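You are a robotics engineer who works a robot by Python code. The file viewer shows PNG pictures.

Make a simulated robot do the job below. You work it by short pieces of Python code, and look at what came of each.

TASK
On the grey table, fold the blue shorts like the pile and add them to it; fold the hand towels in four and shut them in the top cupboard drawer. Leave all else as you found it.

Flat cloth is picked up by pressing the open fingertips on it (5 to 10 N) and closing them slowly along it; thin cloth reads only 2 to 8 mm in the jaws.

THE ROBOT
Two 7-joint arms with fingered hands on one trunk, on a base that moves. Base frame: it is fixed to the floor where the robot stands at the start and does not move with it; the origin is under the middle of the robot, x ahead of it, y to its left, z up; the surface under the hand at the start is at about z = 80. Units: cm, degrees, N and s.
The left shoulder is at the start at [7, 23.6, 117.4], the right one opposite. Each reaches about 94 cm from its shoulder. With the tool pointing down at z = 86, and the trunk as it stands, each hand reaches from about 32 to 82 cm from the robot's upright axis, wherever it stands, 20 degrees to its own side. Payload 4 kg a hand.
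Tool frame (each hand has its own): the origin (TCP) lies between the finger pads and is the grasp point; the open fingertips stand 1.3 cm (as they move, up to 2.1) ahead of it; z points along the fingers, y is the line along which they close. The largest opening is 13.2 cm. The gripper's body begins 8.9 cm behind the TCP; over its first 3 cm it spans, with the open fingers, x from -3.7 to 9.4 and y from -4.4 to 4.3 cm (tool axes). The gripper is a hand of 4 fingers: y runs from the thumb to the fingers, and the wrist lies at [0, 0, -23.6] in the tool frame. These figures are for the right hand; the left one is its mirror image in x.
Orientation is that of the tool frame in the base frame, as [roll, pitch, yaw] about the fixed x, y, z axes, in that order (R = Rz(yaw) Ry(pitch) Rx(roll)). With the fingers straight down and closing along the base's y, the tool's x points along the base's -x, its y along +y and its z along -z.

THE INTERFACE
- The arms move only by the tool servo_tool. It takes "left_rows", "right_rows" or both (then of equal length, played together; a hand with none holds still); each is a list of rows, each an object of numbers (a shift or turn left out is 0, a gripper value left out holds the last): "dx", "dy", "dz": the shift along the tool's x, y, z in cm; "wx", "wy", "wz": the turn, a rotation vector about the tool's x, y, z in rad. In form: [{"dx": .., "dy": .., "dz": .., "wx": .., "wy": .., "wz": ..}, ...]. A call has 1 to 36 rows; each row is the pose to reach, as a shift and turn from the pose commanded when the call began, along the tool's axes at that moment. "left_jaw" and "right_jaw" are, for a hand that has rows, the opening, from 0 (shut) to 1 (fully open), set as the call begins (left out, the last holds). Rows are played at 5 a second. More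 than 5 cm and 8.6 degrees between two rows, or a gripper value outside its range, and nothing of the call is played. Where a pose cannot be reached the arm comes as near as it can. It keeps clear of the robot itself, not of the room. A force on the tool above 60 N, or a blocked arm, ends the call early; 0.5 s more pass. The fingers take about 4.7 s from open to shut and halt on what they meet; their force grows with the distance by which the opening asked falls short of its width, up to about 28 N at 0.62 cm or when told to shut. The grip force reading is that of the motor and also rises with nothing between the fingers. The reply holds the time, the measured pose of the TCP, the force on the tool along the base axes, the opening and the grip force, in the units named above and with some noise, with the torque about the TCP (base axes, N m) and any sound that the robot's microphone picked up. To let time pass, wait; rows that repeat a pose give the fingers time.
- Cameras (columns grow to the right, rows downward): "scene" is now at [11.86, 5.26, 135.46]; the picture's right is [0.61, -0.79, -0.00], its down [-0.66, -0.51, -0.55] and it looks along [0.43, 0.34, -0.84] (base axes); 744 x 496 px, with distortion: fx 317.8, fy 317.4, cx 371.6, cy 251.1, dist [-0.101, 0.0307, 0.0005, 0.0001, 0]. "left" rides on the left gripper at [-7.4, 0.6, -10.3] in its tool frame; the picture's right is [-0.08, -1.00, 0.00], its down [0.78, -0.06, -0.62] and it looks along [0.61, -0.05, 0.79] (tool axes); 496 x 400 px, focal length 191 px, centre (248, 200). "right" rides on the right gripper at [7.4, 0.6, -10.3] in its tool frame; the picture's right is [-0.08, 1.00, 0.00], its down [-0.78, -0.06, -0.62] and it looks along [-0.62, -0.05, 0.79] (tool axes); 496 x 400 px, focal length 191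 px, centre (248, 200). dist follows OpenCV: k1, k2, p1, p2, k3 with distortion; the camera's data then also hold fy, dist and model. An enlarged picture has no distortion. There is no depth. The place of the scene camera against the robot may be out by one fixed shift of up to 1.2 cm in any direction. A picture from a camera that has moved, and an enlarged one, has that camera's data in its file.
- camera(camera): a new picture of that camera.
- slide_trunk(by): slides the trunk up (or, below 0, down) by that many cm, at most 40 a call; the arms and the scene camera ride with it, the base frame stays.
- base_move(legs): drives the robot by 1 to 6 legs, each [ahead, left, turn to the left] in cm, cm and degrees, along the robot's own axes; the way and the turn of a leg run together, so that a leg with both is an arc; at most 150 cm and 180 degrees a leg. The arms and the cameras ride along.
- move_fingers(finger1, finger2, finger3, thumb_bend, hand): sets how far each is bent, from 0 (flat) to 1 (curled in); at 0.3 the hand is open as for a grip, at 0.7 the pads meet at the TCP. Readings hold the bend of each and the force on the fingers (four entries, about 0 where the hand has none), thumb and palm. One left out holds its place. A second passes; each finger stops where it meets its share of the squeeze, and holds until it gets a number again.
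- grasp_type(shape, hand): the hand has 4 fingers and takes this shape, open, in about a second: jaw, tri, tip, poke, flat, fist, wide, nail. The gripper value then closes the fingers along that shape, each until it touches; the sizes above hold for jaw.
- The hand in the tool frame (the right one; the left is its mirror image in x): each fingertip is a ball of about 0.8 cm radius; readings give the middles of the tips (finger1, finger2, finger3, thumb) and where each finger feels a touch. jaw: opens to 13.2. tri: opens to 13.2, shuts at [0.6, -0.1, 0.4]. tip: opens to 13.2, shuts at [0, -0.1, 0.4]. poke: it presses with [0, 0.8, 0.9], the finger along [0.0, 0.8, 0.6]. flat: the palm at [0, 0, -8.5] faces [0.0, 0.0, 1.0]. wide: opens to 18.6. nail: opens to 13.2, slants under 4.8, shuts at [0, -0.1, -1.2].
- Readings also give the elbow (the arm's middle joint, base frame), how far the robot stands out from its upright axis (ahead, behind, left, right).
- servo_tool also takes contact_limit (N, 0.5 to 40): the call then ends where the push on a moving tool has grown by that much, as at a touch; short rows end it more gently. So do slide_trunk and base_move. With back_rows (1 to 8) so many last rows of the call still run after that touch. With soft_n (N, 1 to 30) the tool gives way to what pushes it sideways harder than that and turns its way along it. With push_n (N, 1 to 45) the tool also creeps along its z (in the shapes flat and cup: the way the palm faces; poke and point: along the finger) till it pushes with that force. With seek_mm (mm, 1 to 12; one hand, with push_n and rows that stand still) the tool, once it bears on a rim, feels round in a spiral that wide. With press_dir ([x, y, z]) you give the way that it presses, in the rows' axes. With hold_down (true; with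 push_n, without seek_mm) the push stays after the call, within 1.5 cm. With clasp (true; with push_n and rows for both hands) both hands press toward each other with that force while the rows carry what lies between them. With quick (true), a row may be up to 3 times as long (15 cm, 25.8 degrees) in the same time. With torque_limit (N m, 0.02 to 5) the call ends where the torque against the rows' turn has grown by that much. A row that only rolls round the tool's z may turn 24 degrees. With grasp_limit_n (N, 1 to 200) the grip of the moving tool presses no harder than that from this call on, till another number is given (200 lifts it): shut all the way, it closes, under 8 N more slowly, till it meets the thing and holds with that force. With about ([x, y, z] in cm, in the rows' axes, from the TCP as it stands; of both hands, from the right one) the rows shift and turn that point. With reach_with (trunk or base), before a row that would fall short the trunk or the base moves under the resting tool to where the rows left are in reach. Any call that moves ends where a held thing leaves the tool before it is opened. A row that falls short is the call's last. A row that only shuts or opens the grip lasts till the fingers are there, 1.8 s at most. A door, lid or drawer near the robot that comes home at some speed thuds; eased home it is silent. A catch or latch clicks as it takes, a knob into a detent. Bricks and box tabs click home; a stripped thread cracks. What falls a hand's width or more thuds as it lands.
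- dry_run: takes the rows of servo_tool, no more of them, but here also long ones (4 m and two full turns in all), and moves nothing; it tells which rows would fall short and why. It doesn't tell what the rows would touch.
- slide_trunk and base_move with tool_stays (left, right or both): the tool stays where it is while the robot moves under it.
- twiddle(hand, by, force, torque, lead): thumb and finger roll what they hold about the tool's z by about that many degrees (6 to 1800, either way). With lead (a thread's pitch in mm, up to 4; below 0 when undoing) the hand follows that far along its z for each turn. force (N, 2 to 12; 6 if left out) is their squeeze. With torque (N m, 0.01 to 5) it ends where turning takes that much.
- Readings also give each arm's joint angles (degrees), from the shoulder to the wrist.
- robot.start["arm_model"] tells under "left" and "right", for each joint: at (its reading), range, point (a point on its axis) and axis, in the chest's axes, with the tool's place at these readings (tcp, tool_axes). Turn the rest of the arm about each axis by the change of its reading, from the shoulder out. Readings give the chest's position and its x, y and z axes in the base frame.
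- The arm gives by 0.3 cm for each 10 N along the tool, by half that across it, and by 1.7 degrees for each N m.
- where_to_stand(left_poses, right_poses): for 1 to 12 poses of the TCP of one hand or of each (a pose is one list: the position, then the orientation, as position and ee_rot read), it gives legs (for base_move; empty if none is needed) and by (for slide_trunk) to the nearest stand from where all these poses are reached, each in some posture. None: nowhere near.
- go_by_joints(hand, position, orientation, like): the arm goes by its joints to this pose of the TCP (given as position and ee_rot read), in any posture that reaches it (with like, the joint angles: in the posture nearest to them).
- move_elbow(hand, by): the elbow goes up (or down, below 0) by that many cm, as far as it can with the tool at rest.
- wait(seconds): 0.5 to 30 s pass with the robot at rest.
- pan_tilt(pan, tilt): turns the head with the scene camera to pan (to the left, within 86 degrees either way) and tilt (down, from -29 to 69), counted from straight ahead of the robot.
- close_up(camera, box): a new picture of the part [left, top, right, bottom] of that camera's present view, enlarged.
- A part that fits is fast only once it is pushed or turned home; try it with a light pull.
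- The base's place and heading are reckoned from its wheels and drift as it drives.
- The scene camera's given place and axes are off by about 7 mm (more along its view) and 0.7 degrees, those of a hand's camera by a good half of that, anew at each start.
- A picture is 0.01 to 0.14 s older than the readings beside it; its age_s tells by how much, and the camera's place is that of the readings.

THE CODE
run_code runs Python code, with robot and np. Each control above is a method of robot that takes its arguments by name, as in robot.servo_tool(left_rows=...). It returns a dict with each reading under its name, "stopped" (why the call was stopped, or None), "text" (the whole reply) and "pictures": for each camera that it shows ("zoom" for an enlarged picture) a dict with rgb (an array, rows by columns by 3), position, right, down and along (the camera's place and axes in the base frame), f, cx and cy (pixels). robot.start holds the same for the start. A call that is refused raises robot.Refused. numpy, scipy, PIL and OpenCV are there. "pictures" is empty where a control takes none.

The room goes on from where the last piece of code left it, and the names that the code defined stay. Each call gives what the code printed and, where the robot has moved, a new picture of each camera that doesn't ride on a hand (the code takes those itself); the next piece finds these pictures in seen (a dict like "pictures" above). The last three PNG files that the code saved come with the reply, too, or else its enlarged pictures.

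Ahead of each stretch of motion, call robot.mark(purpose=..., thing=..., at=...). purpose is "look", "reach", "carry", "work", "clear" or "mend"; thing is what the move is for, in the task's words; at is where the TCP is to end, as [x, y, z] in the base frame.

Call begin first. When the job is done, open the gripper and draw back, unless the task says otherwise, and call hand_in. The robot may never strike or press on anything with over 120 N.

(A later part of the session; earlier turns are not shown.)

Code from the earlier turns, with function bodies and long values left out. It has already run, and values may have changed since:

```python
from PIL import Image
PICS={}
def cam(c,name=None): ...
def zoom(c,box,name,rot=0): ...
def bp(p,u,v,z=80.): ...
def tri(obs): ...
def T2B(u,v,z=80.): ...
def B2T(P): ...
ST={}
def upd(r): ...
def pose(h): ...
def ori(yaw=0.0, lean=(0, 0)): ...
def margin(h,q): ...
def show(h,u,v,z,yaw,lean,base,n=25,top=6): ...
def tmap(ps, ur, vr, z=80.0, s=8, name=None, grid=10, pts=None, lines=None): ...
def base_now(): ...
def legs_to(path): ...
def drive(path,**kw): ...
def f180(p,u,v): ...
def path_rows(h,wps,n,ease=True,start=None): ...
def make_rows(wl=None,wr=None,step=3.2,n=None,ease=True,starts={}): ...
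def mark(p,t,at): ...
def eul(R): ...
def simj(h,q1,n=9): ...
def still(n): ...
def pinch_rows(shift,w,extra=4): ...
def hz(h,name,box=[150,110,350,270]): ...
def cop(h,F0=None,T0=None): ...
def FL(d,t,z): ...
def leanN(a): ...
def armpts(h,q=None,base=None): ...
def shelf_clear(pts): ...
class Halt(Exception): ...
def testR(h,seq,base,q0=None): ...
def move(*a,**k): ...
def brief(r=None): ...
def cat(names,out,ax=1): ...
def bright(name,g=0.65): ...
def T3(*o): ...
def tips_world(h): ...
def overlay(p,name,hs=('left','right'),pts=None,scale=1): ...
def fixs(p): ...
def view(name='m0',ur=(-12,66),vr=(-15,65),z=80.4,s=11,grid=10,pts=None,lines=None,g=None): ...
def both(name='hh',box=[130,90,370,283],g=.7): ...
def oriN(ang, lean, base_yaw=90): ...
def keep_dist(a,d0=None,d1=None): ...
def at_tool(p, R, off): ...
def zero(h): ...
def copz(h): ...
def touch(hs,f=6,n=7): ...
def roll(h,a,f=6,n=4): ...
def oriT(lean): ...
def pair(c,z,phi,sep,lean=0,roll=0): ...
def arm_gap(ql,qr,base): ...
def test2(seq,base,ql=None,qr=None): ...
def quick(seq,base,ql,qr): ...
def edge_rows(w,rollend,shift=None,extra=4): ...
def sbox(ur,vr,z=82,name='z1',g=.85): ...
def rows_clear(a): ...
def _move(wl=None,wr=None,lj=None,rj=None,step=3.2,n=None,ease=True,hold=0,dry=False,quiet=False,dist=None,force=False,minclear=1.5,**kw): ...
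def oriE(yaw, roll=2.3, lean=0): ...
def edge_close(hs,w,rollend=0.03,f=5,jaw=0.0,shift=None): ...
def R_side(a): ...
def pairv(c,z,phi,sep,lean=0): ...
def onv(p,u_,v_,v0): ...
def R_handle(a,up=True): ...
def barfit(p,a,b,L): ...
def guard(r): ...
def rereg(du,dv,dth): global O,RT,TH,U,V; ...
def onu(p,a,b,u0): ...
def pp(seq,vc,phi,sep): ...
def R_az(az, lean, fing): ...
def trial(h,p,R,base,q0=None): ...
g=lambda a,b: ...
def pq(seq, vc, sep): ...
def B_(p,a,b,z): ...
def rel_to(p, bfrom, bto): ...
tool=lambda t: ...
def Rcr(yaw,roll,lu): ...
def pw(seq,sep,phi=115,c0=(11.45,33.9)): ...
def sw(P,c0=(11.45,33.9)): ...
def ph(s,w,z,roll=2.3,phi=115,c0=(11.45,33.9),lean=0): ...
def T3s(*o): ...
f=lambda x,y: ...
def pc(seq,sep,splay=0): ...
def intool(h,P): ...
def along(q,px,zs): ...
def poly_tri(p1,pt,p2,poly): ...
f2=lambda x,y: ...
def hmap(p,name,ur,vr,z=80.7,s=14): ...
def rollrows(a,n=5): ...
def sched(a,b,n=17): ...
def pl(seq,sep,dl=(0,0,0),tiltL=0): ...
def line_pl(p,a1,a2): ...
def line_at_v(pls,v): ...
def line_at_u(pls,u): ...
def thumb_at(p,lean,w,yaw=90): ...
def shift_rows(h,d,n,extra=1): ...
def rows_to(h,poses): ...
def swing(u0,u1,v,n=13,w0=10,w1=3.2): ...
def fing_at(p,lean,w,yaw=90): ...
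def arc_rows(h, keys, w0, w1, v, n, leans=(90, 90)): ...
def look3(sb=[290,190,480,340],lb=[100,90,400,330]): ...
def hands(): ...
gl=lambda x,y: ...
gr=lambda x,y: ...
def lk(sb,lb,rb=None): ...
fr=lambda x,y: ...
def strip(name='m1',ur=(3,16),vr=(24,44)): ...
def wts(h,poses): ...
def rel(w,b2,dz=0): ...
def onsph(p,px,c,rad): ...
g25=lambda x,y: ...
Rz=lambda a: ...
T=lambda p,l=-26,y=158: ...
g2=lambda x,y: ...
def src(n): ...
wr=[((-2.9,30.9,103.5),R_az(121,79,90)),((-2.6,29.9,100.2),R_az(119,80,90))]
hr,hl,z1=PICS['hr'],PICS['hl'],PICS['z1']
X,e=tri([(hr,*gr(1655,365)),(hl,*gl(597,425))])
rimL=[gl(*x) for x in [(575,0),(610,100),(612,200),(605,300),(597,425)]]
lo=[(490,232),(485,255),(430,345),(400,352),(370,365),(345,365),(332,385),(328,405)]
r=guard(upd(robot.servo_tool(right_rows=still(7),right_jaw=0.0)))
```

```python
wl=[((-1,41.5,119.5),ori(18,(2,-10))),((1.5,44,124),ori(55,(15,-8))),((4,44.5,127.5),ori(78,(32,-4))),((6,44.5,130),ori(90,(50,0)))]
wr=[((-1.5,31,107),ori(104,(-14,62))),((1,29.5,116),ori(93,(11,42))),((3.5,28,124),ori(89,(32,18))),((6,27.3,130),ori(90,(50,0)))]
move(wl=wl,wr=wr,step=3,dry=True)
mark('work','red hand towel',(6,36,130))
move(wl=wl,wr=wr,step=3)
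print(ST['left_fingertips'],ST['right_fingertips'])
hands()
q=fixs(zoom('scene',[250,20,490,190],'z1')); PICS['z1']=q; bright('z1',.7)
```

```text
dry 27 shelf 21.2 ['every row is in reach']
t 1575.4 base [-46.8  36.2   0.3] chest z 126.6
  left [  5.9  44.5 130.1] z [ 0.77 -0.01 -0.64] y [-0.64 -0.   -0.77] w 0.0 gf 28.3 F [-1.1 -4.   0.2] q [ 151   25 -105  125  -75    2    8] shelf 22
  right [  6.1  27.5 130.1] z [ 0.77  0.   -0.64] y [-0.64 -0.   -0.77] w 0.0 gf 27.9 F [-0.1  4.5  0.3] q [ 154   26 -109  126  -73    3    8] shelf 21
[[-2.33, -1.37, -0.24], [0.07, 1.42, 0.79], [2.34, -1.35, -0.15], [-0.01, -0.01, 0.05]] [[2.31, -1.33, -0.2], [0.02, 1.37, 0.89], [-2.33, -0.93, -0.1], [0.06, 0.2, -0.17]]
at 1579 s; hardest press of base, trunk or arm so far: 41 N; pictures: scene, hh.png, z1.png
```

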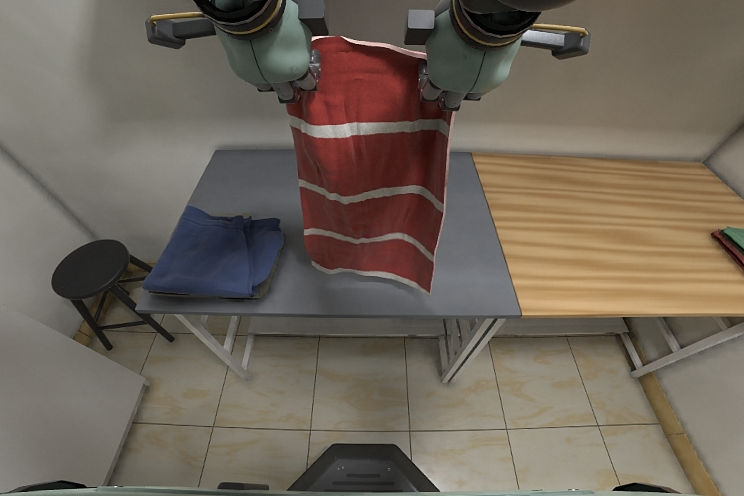

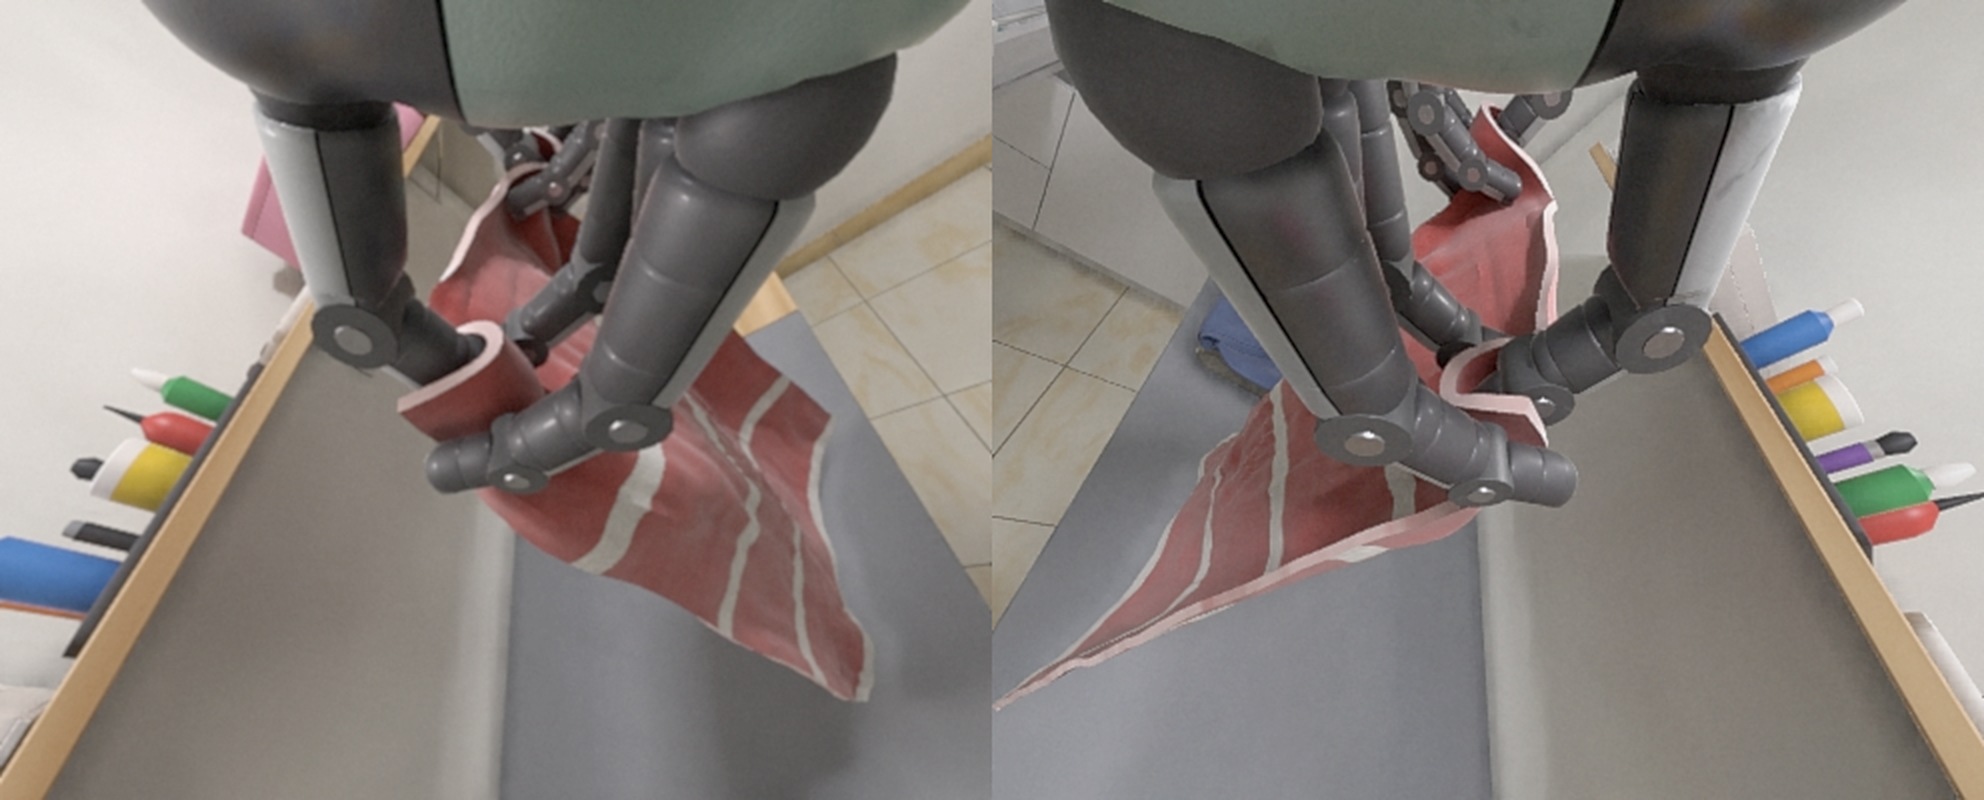

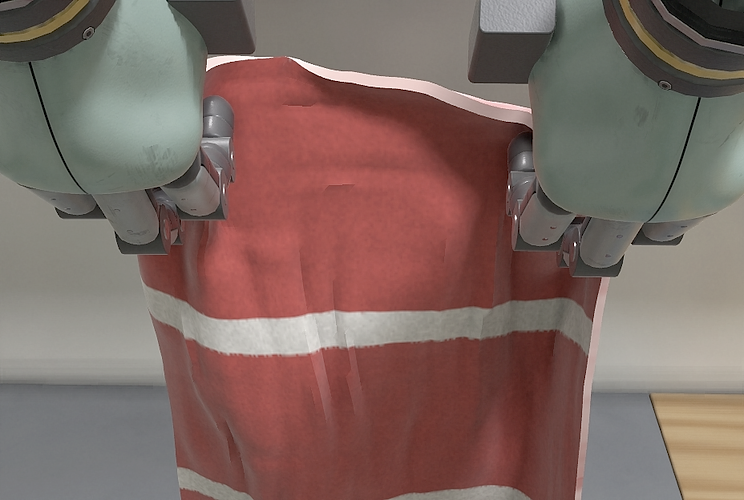

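```python
ps=fixs(cam('scene')); cl,cr=PICS['cl'],PICS['cr']
z2=fixs(zoom('scene',[260,100,470,300],'z2')); PICS['z2']=z2; bright('z2',.7)
print(z2['rgb'].shape)
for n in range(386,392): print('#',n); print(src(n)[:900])
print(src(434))
```

```text
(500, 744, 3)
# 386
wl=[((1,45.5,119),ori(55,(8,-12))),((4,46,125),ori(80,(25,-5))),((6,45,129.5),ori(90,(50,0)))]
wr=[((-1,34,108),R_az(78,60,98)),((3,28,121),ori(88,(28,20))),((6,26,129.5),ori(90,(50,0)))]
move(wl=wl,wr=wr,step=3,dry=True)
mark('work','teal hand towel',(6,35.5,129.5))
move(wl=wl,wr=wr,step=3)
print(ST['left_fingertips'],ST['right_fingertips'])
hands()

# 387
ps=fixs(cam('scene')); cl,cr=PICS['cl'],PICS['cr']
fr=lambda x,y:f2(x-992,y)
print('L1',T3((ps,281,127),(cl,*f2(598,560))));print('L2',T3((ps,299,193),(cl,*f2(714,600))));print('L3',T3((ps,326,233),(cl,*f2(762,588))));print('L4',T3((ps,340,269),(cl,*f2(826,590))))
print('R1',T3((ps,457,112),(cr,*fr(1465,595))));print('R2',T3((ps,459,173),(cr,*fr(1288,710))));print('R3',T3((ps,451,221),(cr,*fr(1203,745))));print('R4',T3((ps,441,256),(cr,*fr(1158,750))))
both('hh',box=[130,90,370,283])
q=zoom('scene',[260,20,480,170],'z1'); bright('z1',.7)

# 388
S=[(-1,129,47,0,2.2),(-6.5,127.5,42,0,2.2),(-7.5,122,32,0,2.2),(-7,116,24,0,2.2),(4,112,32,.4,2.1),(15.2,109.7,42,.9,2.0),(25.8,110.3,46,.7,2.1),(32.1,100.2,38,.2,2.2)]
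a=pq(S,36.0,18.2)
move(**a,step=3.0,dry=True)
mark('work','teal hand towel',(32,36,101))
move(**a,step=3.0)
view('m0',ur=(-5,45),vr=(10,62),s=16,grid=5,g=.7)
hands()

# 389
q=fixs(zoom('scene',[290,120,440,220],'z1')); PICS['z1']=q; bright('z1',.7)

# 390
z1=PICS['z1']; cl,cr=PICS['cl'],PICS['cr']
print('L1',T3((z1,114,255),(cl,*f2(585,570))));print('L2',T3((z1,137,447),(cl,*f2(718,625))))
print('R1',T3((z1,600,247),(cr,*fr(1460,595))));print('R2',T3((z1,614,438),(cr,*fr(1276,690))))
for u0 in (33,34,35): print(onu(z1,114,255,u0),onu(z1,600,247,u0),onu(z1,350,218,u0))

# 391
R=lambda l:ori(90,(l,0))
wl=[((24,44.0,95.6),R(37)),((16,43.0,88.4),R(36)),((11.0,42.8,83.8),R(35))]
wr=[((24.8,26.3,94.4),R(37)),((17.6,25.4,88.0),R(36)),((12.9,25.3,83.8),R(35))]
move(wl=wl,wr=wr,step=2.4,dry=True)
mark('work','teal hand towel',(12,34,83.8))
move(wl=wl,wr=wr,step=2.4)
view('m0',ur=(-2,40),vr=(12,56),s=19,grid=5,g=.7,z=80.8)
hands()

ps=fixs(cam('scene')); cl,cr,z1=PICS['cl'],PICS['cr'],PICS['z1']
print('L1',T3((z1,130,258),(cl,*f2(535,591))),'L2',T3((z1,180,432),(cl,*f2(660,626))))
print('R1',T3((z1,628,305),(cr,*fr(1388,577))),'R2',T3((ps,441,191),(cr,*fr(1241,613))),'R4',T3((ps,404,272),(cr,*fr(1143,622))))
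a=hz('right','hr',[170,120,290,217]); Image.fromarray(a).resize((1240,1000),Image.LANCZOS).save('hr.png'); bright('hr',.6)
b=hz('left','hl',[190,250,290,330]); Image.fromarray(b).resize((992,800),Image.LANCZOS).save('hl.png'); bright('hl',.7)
at 1579 s; hardest press of base, trunk or arm so far: 41 N; pictures: z2.png
```

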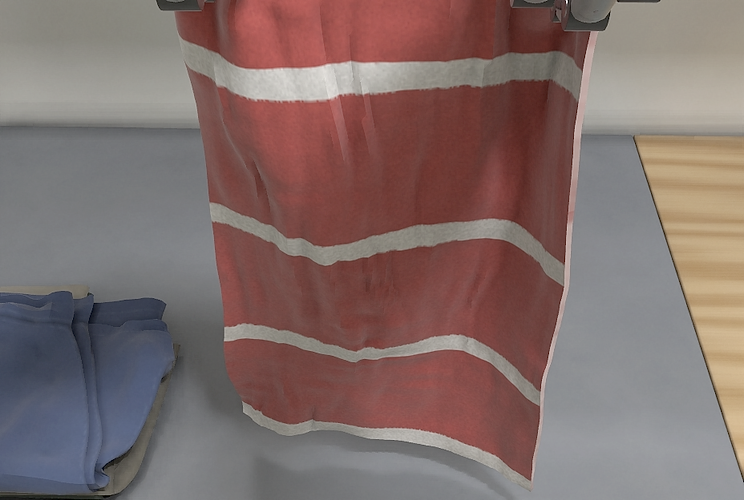

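```python
print('L1',T3((z2,183,52),(cl,*f2(588,570))),'L2',T3((z2,210,211),(cl,*f2(727,630))),'L3',T3((z2,224,334),(cl,*f2(817,675))),'L4',T3((z2,243,414),(cl,*f2(867,700))))
print('R1',T3((z2,582,88),(cr,*fr(1365,552))),'R2',T3((z2,565,275),(cr,*fr(1195,605))),'R3',T3((z2,541,397),(cr,*fr(1075,665))),'R4',T3((z2,531,489),(cr,*fr(995,708))))
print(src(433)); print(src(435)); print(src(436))
```

```text
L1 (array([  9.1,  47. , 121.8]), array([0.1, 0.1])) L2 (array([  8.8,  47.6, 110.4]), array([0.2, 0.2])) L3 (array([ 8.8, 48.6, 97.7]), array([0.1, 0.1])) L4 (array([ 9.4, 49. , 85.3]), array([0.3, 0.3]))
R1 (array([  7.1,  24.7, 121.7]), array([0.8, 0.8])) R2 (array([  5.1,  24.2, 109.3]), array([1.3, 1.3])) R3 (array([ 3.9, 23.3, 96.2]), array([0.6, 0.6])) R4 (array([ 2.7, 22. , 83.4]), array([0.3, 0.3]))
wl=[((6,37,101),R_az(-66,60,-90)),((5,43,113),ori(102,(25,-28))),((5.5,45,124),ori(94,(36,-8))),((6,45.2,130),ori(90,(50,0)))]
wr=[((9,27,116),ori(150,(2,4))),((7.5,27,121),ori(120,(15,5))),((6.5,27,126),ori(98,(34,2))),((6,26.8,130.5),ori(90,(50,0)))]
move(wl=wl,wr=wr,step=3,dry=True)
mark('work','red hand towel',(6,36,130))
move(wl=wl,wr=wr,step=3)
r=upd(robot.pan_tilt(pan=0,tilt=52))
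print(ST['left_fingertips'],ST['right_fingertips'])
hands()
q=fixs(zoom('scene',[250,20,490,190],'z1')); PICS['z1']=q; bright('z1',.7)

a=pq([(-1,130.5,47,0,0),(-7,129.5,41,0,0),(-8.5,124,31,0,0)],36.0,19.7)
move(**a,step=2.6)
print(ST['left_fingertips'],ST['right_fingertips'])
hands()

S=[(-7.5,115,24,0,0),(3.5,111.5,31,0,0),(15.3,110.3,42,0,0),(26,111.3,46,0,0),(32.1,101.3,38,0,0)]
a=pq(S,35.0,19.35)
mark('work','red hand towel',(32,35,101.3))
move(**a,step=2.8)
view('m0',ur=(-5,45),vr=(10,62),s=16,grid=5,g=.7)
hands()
at 1579 s; hardest press of base, trunk or arm so far: 41 N; pictures: none, as the robot has not moved
```

```python
a=pq([(-1,131,47,0,-0.6),(-7,130,41,0,-1.0),(-8.5,124.5,31,0,-1.1),(-7.5,115.8,24,0,-1.1)],35.5,17.05)
mark('work','red hand towel',(32,35,101.3))
move(**a,step=2.8)
S=[(3.5,112.2,31,0,-1.1),(15.3,110.9,42,0,-1.1),(26,111.8,46,0,-1.1),(32.1,101.8,38,0,-1.1)]
a=pq(S,35.0,17.05)
move(**a,step=2.8)
print(ST['left_fingertips'],ST['right_fingertips'])
view('m0',ur=(-5,45),vr=(10,62),s=16,grid=5,g=.7)
hands()
```

```text
t 1582.0 base [-46.8  36.2   0.3] chest z 126.6
  left [ -7.5  44.  114.6] z [ 0.41  0.   -0.91] y [-0.91  0.   -0.41] w 0.0 gf 27.9 F [-0.9 -3.8 -0.1] q [ 144   23 -102  140  -69   17   27] shelf 39
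  right [ -7.7  26.9 115.8] z [ 0.4  -0.   -0.91] y [-0.91  0.   -0.4 ] w 0.0 gf 28.4 F [-0.1  3.3 -0.1] q [ 147   28 -104  142  -68   20   25] shelf 39
t 1587.4 base [-46.7  36.2   0.3] chest z 126.6
  left [ 32.1  43.5 100.5] z [ 0.61  0.   -0.79] y [-0.79  0.   -0.61] w 0.0 gf 27.9 F [-1.4 -4.8  0.4] q [ 106    9 -122   69  -50   -8  -27] shelf 13
  right [ 32.1  26.8 101.7] z [ 0.61  0.   -0.79] y [-0.79 -0.   -0.61] w 0.0 gf 27.7 F [-0.   4.5 -0.2] q [ 108   13 -122   72  -50   -9  -29] shelf 13
[[-2.33, -1.37, -0.24], [0.07, 1.42, 0.79], [2.34, -1.35, -0.15], [-0.01, -0.01, 0.05]] [[2.31, -1.33, -0.2], [0.02, 1.37, 0.89], [-2.28, -0.78, 0.01], [0.06, 0.2, -0.17]]
at 1589 s; hardest press of base, trunk or arm so far: 41 N; pictures: scene, m0.png, hh.png
```

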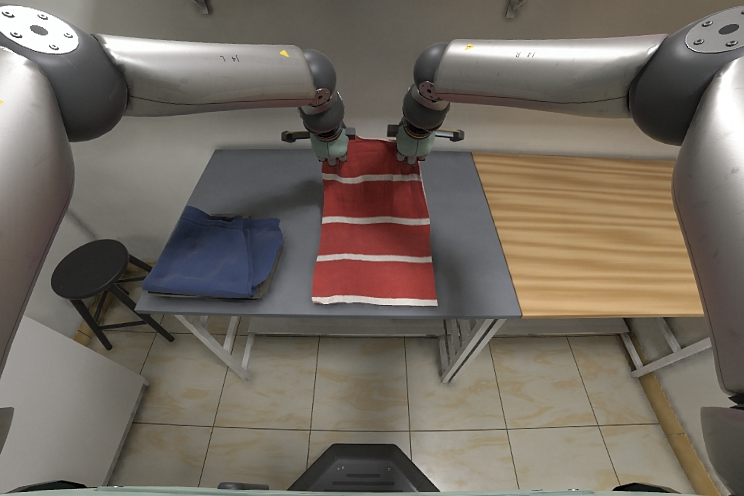

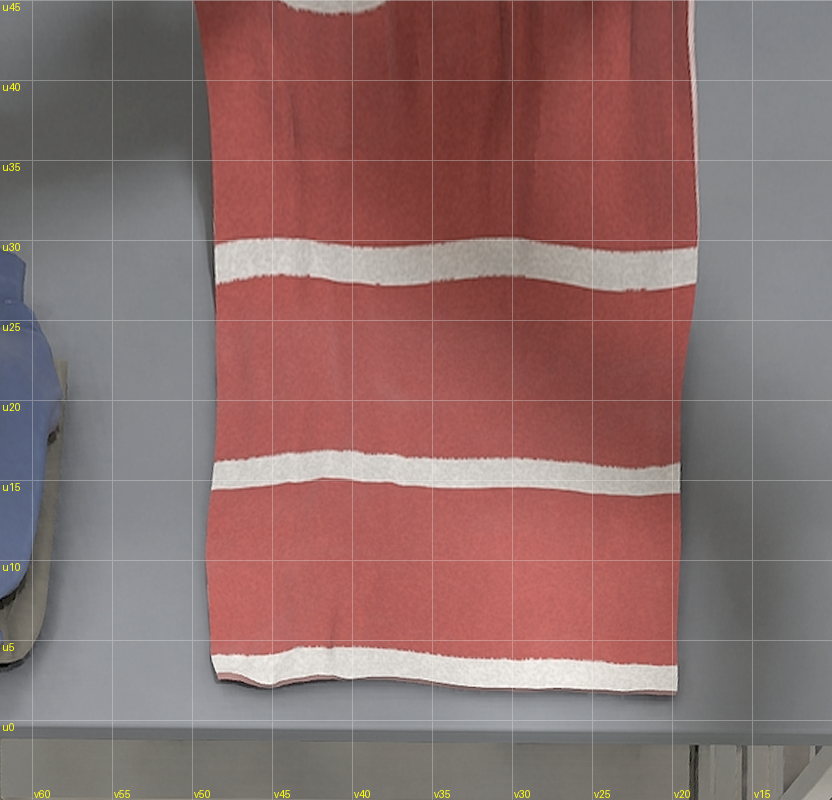

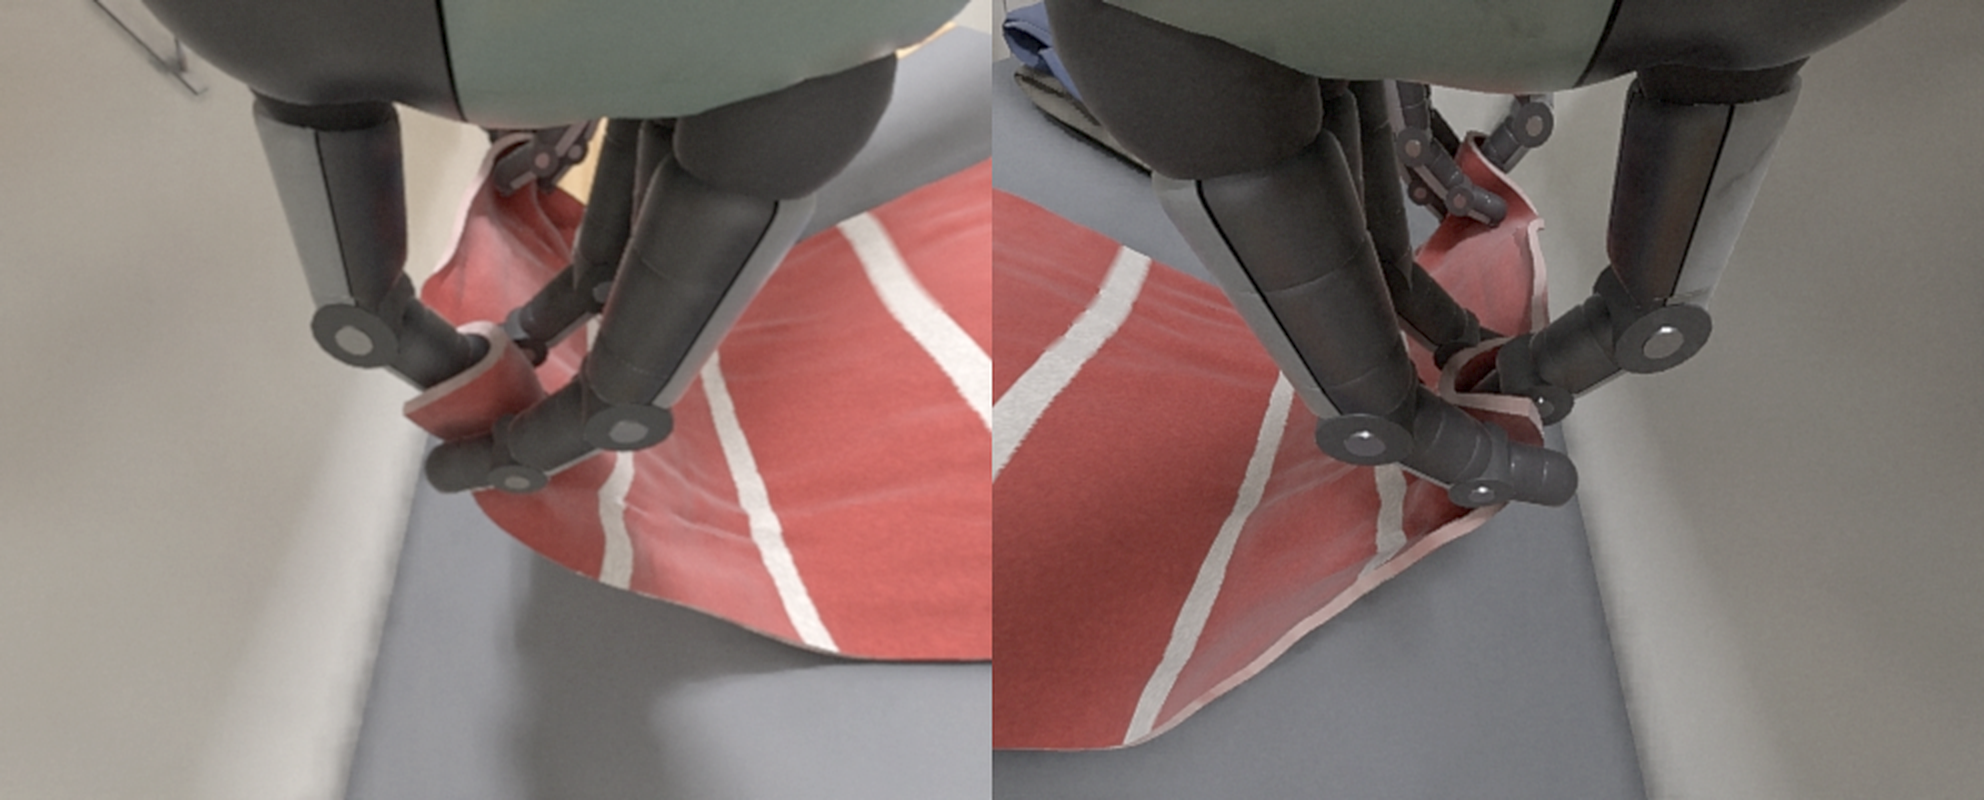

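```python
cl,cr=PICS['cl'],PICS['cr']
print('L edge',[B2T(bp(cl,*f2(*q),z=80.4)).round(1) for q in [(840,654),(990,658)]],'stripe',[B2T(bp(cl,*f2(*q),z=80.4)).round(1) for q in [(838,652),(808,645)]])
print('R edge',[B2T(bp(cr,*fr(*q),z=80.4)).round(1) for q in [(1120,745),(1000,748)]],'stripe',[B2T(bp(cr,*fr(*q),z=80.4)).round(1) for q in [(1124,743),(1152,736)]])
print('R edge by left cam',[B2T(bp(cl,*f2(*q),z=80.4)).round(1) for q in [(838,221),(872,210),(990,157)]],'L edge by right cam',[B2T(bp(cr,*fr(*q),z=80.4)).round(1) for q in [(1152,257),(1122,245),(995,190)]])
z1=fixs(zoom('scene',[300,120,450,220],'z1')); PICS['z1']=z1; bright('z1',.7)
```

```text
L edge [array([25.7, 47.9, 80.4]), array([20.8, 48. , 80.4])] stripe [array([25.8, 47.9, 80.4]), array([26.9, 47.6, 80.4])]
R edge [array([26.5, 19. , 80.4]), array([22.5, 19.4, 80.4])] stripe [array([26.6, 19.1, 80.4]), array([27.6, 19.2, 80.4])]
R edge by left cam [array([14.7, 18.5, 80.4]), array([12.8, 19. , 80.4]), array([ 6.5, 19. , 80.4])] L edge by right cam [array([16.2, 49.8, 80.4]), array([14.3, 49.7, 80.4]), array([ 7.3, 49.9, 80.4])]
at 1589 s; hardest press of base, trunk or arm so far: 41 N; pictures: z1.png
```

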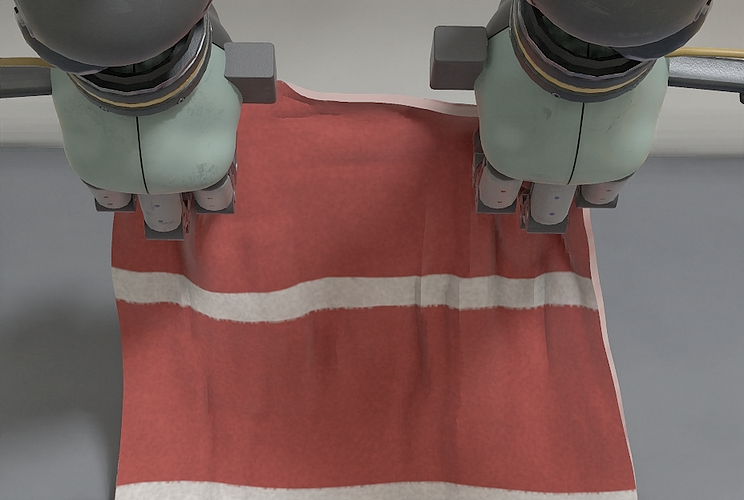

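```python
print('L1',T3((z1,112,268),(cl,*f2(600,580))),T3((z1,115,298),(cl,*f2(630,590))))
print('R1',poly_tri(z1,(592,276),cr,[fr(1500,505),fr(1400,560),fr(1350,590)]),poly_tri(z1,(600,309),cr,[fr(1500,505),fr(1400,560),fr(1350,590)]))
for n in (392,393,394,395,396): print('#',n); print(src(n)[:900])
```

```text
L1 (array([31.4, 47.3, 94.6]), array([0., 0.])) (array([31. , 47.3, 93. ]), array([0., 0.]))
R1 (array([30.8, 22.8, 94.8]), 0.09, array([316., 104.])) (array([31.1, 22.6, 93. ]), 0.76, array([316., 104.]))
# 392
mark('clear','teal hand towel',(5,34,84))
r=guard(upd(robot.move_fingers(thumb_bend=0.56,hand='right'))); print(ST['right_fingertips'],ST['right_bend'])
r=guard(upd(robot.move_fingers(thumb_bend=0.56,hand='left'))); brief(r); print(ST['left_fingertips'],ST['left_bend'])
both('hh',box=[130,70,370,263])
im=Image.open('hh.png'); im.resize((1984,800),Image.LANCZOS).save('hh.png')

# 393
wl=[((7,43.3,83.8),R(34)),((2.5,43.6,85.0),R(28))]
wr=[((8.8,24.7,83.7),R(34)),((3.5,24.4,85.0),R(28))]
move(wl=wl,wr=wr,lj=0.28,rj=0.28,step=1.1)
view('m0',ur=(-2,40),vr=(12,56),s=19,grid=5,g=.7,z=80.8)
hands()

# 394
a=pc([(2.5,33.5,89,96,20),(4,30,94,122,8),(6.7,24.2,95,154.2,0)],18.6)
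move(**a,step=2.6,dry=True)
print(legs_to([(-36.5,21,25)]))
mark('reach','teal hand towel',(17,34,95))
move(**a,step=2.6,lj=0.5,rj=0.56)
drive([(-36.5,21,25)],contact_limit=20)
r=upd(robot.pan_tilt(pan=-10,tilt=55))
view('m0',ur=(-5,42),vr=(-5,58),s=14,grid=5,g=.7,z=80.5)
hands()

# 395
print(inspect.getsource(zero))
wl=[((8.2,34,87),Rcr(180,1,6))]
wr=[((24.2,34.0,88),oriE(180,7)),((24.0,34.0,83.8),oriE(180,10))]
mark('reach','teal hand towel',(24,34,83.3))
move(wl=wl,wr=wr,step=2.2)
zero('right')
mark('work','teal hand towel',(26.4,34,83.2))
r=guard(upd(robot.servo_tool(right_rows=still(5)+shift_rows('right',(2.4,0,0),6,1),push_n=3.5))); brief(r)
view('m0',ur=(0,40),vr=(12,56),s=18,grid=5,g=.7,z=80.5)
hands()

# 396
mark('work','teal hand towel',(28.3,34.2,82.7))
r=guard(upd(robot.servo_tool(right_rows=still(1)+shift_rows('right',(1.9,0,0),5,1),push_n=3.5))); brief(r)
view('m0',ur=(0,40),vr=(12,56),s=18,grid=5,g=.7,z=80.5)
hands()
at 1589 s; hardest press of base, trunk or arm so far: 41 N; pictures: none, as the robot has not moved
```

```python
a=pq([(23.5,95.6,37,0.5,-0.9),(14.3,88.6,36,1.1,-0.5),(8.2,84.0,35,1.4,0)],34.25,16.9)
move(**a,step=2.4,dry=True)
mark('work','red hand towel',(8.9,34.2,84))
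move(**a,step=2.4)
view('m0',ur=(-4,38),vr=(12,56),s=19,grid=5,g=.7,z=80.8)
hands()
```

```text
dry 15 shelf 13.3 ['every row is in reach']
t 1592.0 base [-46.7  36.2   0.3] chest z 126.5
  left [ 9.6 42.6 84. ] z [ 0.58 -0.   -0.82] y [-0.82 -0.   -0.58] w 0.0 gf 28.0 F [-1.5 -4.2 -0.2] q [  95   13 -126  107  -55  -40    0] shelf 30
  right [ 8.4 25.8 84. ] z [ 0.58  0.   -0.82] y [-0.82 -0.01 -0.58] w 0.0 gf 27.9 F [0.5 3.9 0.3] q [  94   23 -125  112  -54  -45   -6] shelf 32
at 1592 s; hardest press of base, trunk or arm so far: 41 N; pictures: scene, m0.png, hh.png
```

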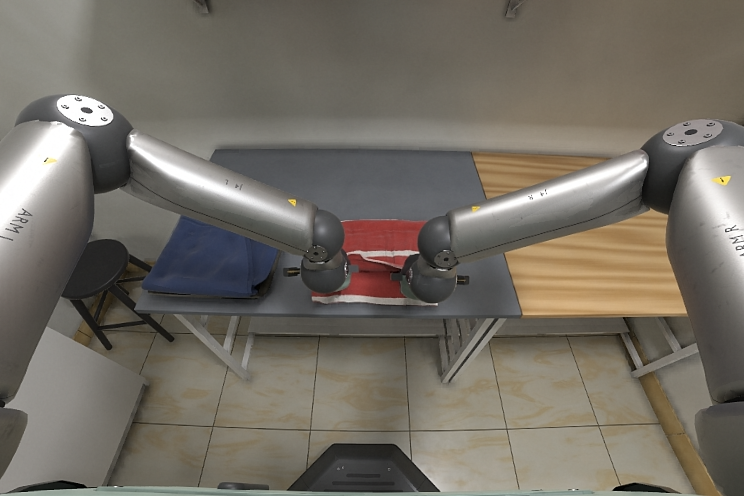

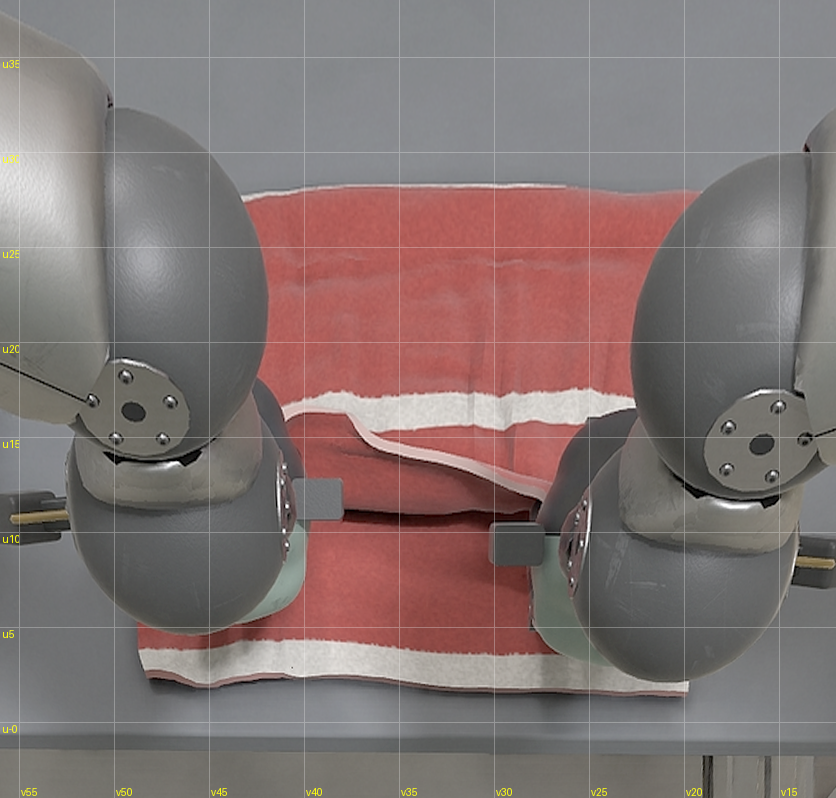

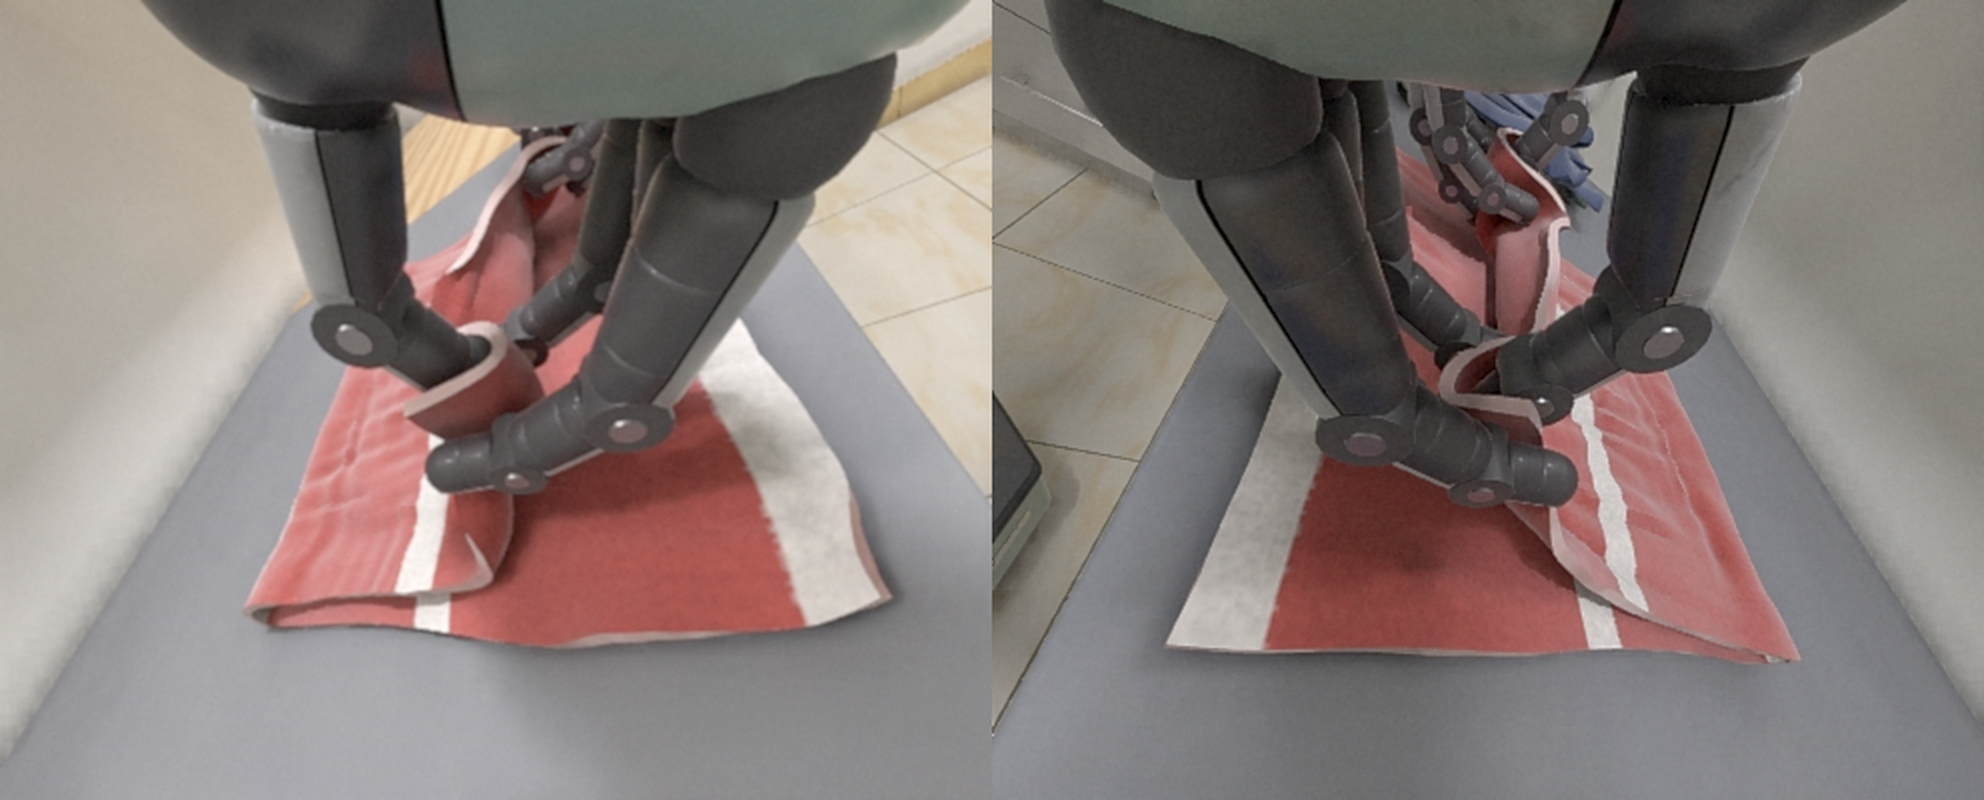

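```python
for h in ('left','right'):
    r=guard(upd(robot.move_fingers(finger1=0.62,finger3=0.62,hand=h))); print(h,ST[h+'_fingertips'],ST[h+'_bend'])
brief(r)
view('m0',ur=(-4,38),vr=(12,56),s=19,grid=5,g=.7,z=80.8)
hands()
```

```text
left [[-2.31, 1.6, 0.45], [0.07, 1.42, 0.79], [2.34, 1.63, 0.36], [0.0, 0.1, 0.07]] [0.65, 0.65, 0.66, 0.7]
right [[2.31, 1.93, 0.57], [0.02, 1.37, 0.89], [-2.26, 2.01, 0.54], [0.03, 0.26, -0.1]] [0.63, 0.64, 0.63, 0.73]
t 1594.8 base [-46.7  36.2   0.3] chest z 126.5
  left [ 9.6 42.8 84. ] z [ 0.58  0.   -0.82] y [-0.82 -0.01 -0.58] w 1.58 gf 0.1 F [-1.3  0.2  0.8] q [  95   13 -127  106  -55  -40    0] shelf 30
  right [ 8.2 25.7 83.8] z [ 0.58  0.   -0.82] y [-0.82 -0.   -0.58] w 1.42 gf 0.1 F [-0.3 -0.3  0.3] q [  94   23 -126  113  -53  -45   -6] shelf 32
at 1595 s; hardest press of base, trunk or arm so far: 41 N; pictures: scene, m0.png, hh.png
```

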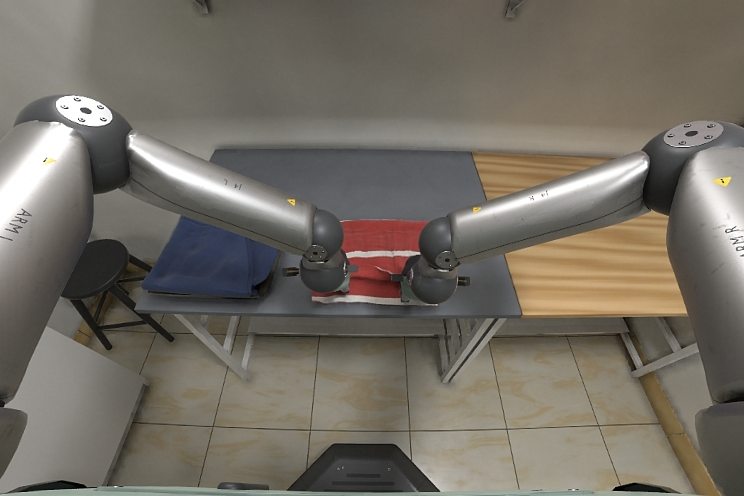

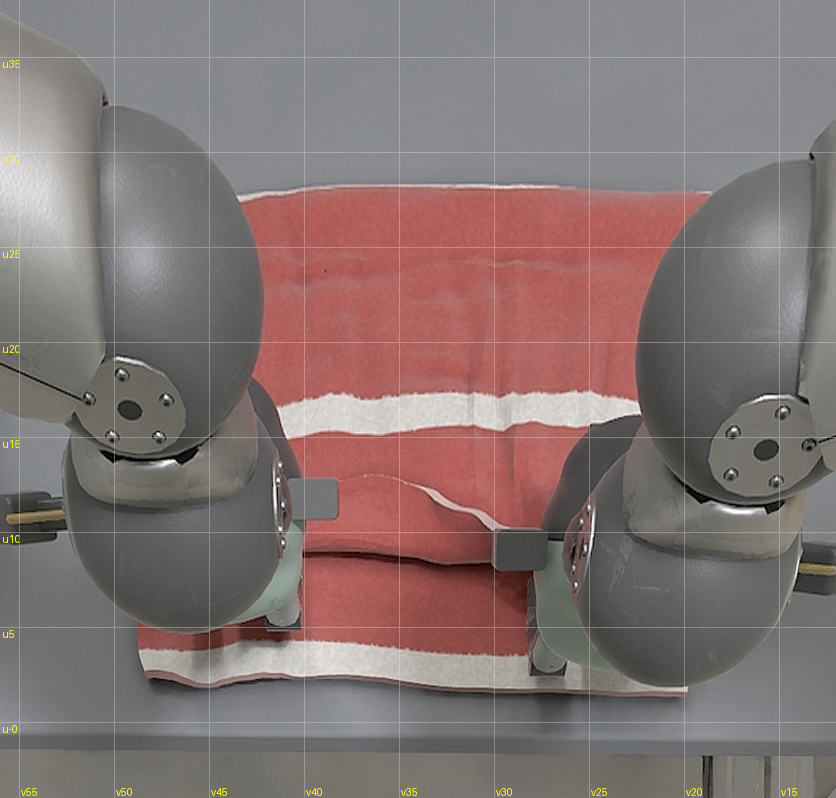

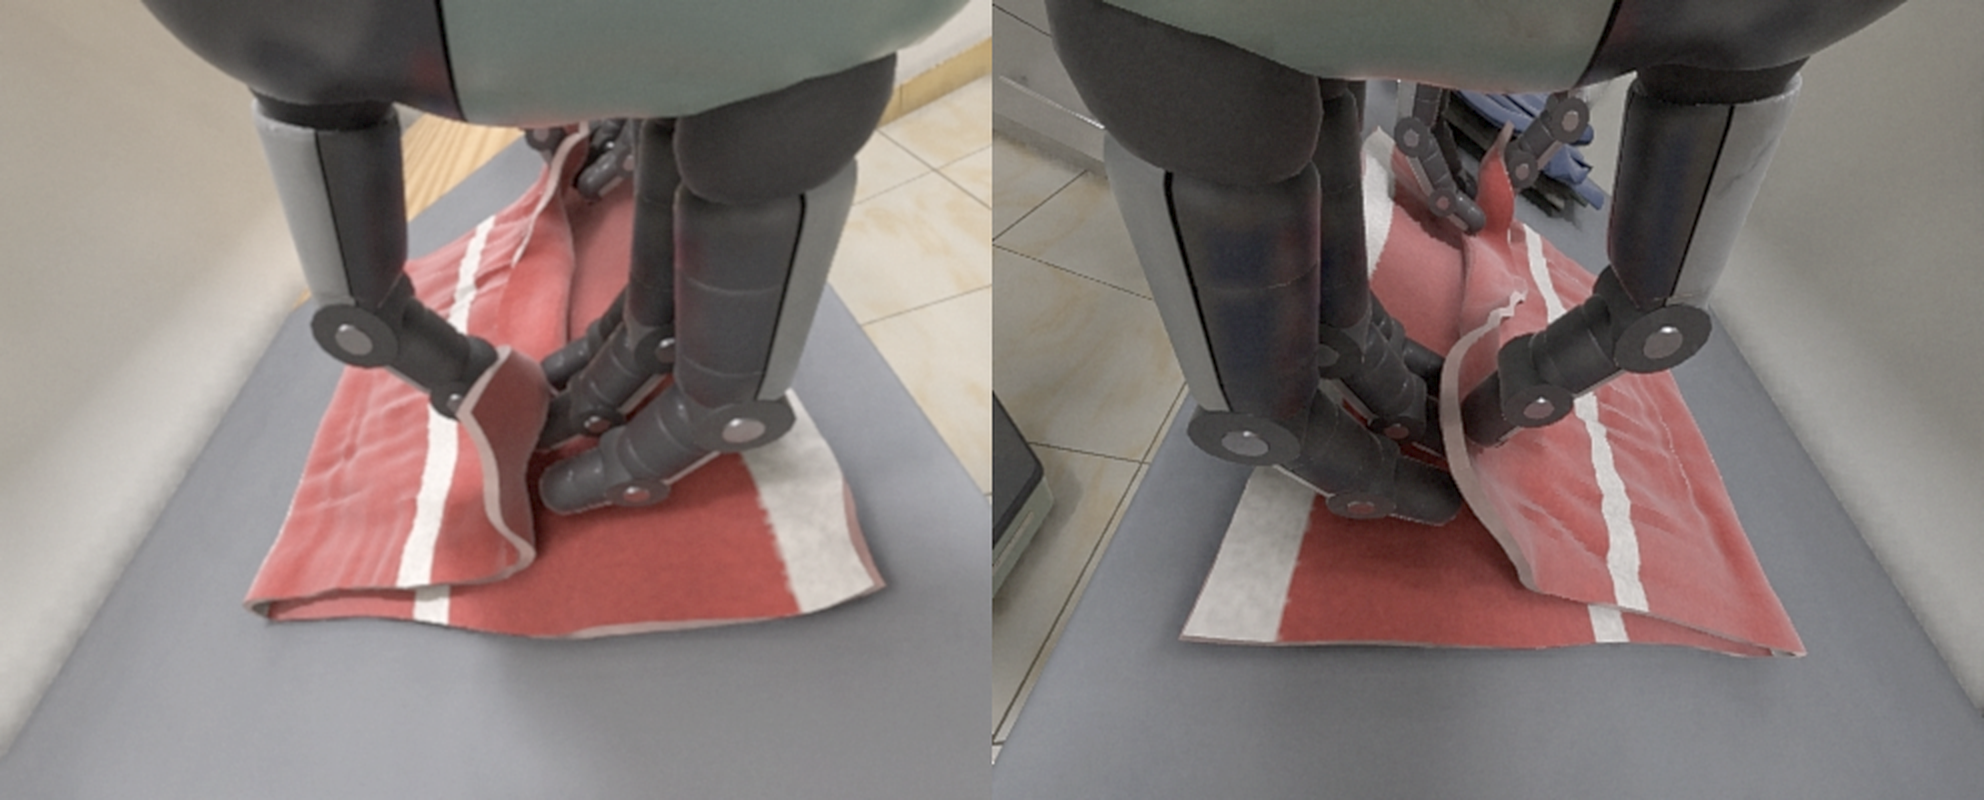

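```python
print([ (k,ST[k]) for k in ST if 'finger' in k.lower() or 'palm' in k or 'thumb' in k or 'touch' in k])
print(r['text'])
```

```text
[('left_finger forces', [0.1, 0.0, 0.0, 0.0, 0.0, 0.1]), ('left_fingertips', [[-2.39, 2.11, 0.51], [0.07, 1.42, 0.79], [2.31, 1.89, 0.39], [0.0, 0.1, 0.07]]), ('right_finger forces', [0.0, 0.0, 0.0, 0.0, 0.0, 0.0]), ('right_fingertips', [[2.31, 1.93, 0.57], [0.02, 1.37, 0.89], [-2.26, 2.01, 0.54], [0.03, 0.26, -0.1]]), ('right_touch', [None, [0.2, 0.69, 1.28], None, None]), ('left_touch', [[-2.76, 4.24, 1.39], None, None, None])]
clock: 1594.8
left_position: [37.98, 43.48, 83.95]
left_ee_rot: [-144.8, -0.1, -70.5]
left_force: [-1.3, -0.2, 0.8]
left_mean force: [-1.17, -0.6, 0.82]
left_ft_torque: [-0.01, -0.08, -0.03]
left_width: 1.58
left_gripper_force: 0.1
left_shape: fingers
left_bend: [0.62, 0.65, 0.64, 0.71]
left_finger forces: [0.1, 0.0, 0.0, 0.0, 0.0, 0.1]
left_fingertips: [[-2.39, 2.11, 0.51], [0.07, 1.42, 0.79], [2.31, 1.89, 0.39], [0.0, 0.1, 0.07]]
left_joint angles: [95.2, 13.2, -126.6, 106.5, -54.7, -39.9, 0.4]
left_elbow: [16.09, 60.0, 127.7]
right_position: [42.34, 26.84, 83.84]
right_ee_rot: [-144.8, 0.0, -70.6]
right_force: [-0.2, -0.4, 0.3]
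right_mean force: [-0.27, -0.04, 0.36]
right_ft_torque: [0.04, 0.03, 0.01]
right_width: 1.42
right_gripper_force: 0.1
right_shape: fingers
right_bend: [0.63, 0.64, 0.63, 0.73]
right_finger forces: [0.0, 0.0, 0.0, 0.0, 0.0, 0.0]
right_fingertips: [[2.31, 1.93, 0.57], [0.02, 1.37, 0.89], [-2.26, 2.01, 0.54], [0.03, 0.26, -0.1]]
right_joint angles: [93.5, 23.2, -125.5, 112.6, -53.4, -44.7, -6.1]
right_elbow: [36.01, -0.72, 126.7]
trunk travel left (down, up): [-74.6, 19.4]
robot x, y, heading: [-13.04, 18.69, 19.5]
stands out: [59.0, 29.0, 36.0, 43.0]
chest position: [-12.9, 19.0, 126.46]
chest axes: [[0.9433, 0.332, -0.0038], [-0.332, 0.9433, 0.0002], [0.0037, 0.001, 1.0]]
head pan, tilt: [0.0, 52.0]
hardest press of base, trunk or arm so far: 41 N
stops so far: 1
at 1595 s; hardest press of base, trunk or arm so far: 41 N; pictures: none, as the robot has not moved
```

```python
for h in ('left','right'):
    r=guard(upd(robot.move_fingers(finger2=0.74,thumb_bend=0.78,hand=h))); print(h,ST[h+'_fingertips'],ST[h+'_bend'],ST[h+'_finger forces'],ST[h+'_touch'])
brief(r)
both('hh',box=[110,70,370,280])
im=Image.open('hh.png'); im.resize((1984,800),Image.LANCZOS).save('hh.png')
```

```text
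left [[-2.39, 2.11, 0.51], [0.07, 1.37, 0.71], [2.24, 1.9, 0.51], [-0.01, -0.06, -0.27]] [0.62, 0.66, 0.63, 0.74] [0.0, 0.0, 0.0, 0.1, 0.0, 0.0] [[-2.76, 4.24, 1.39], None, None, None]
right [[2.37, 2.07, 0.45], [0.02, 1.59, 0.8], [-2.26, 2.01, 0.54], [0.04, 0.07, -0.32]] [0.62, 0.64, 0.63, 0.75] [0.1, 0.0, 0.1, 0.0, 0.1, 0.0] [None, [0.2, 0.69, 1.28], None, None]
t 1597.2 base [-46.7  36.2   0.3] chest z 126.5
  left [ 9.6 42.8 83.9] z [ 0.58  0.   -0.82] y [-0.82 -0.01 -0.58] w 1.75 gf 0.0 F [-1.1  0.3  0.4] q [  95   13 -127  106  -55  -40    0] shelf 30
  right [ 8.2 25.6 83.8] z [ 0.58  0.   -0.82] y [-0.82 -0.   -0.58] w 1.62 gf 0.2 F [-0.3 -0.2  0.4] q [  94   23 -126  113  -53  -45   -6] shelf 32
at 1597 s; hardest press of base, trunk or arm so far: 41 N; pictures: scene, hh.png
```

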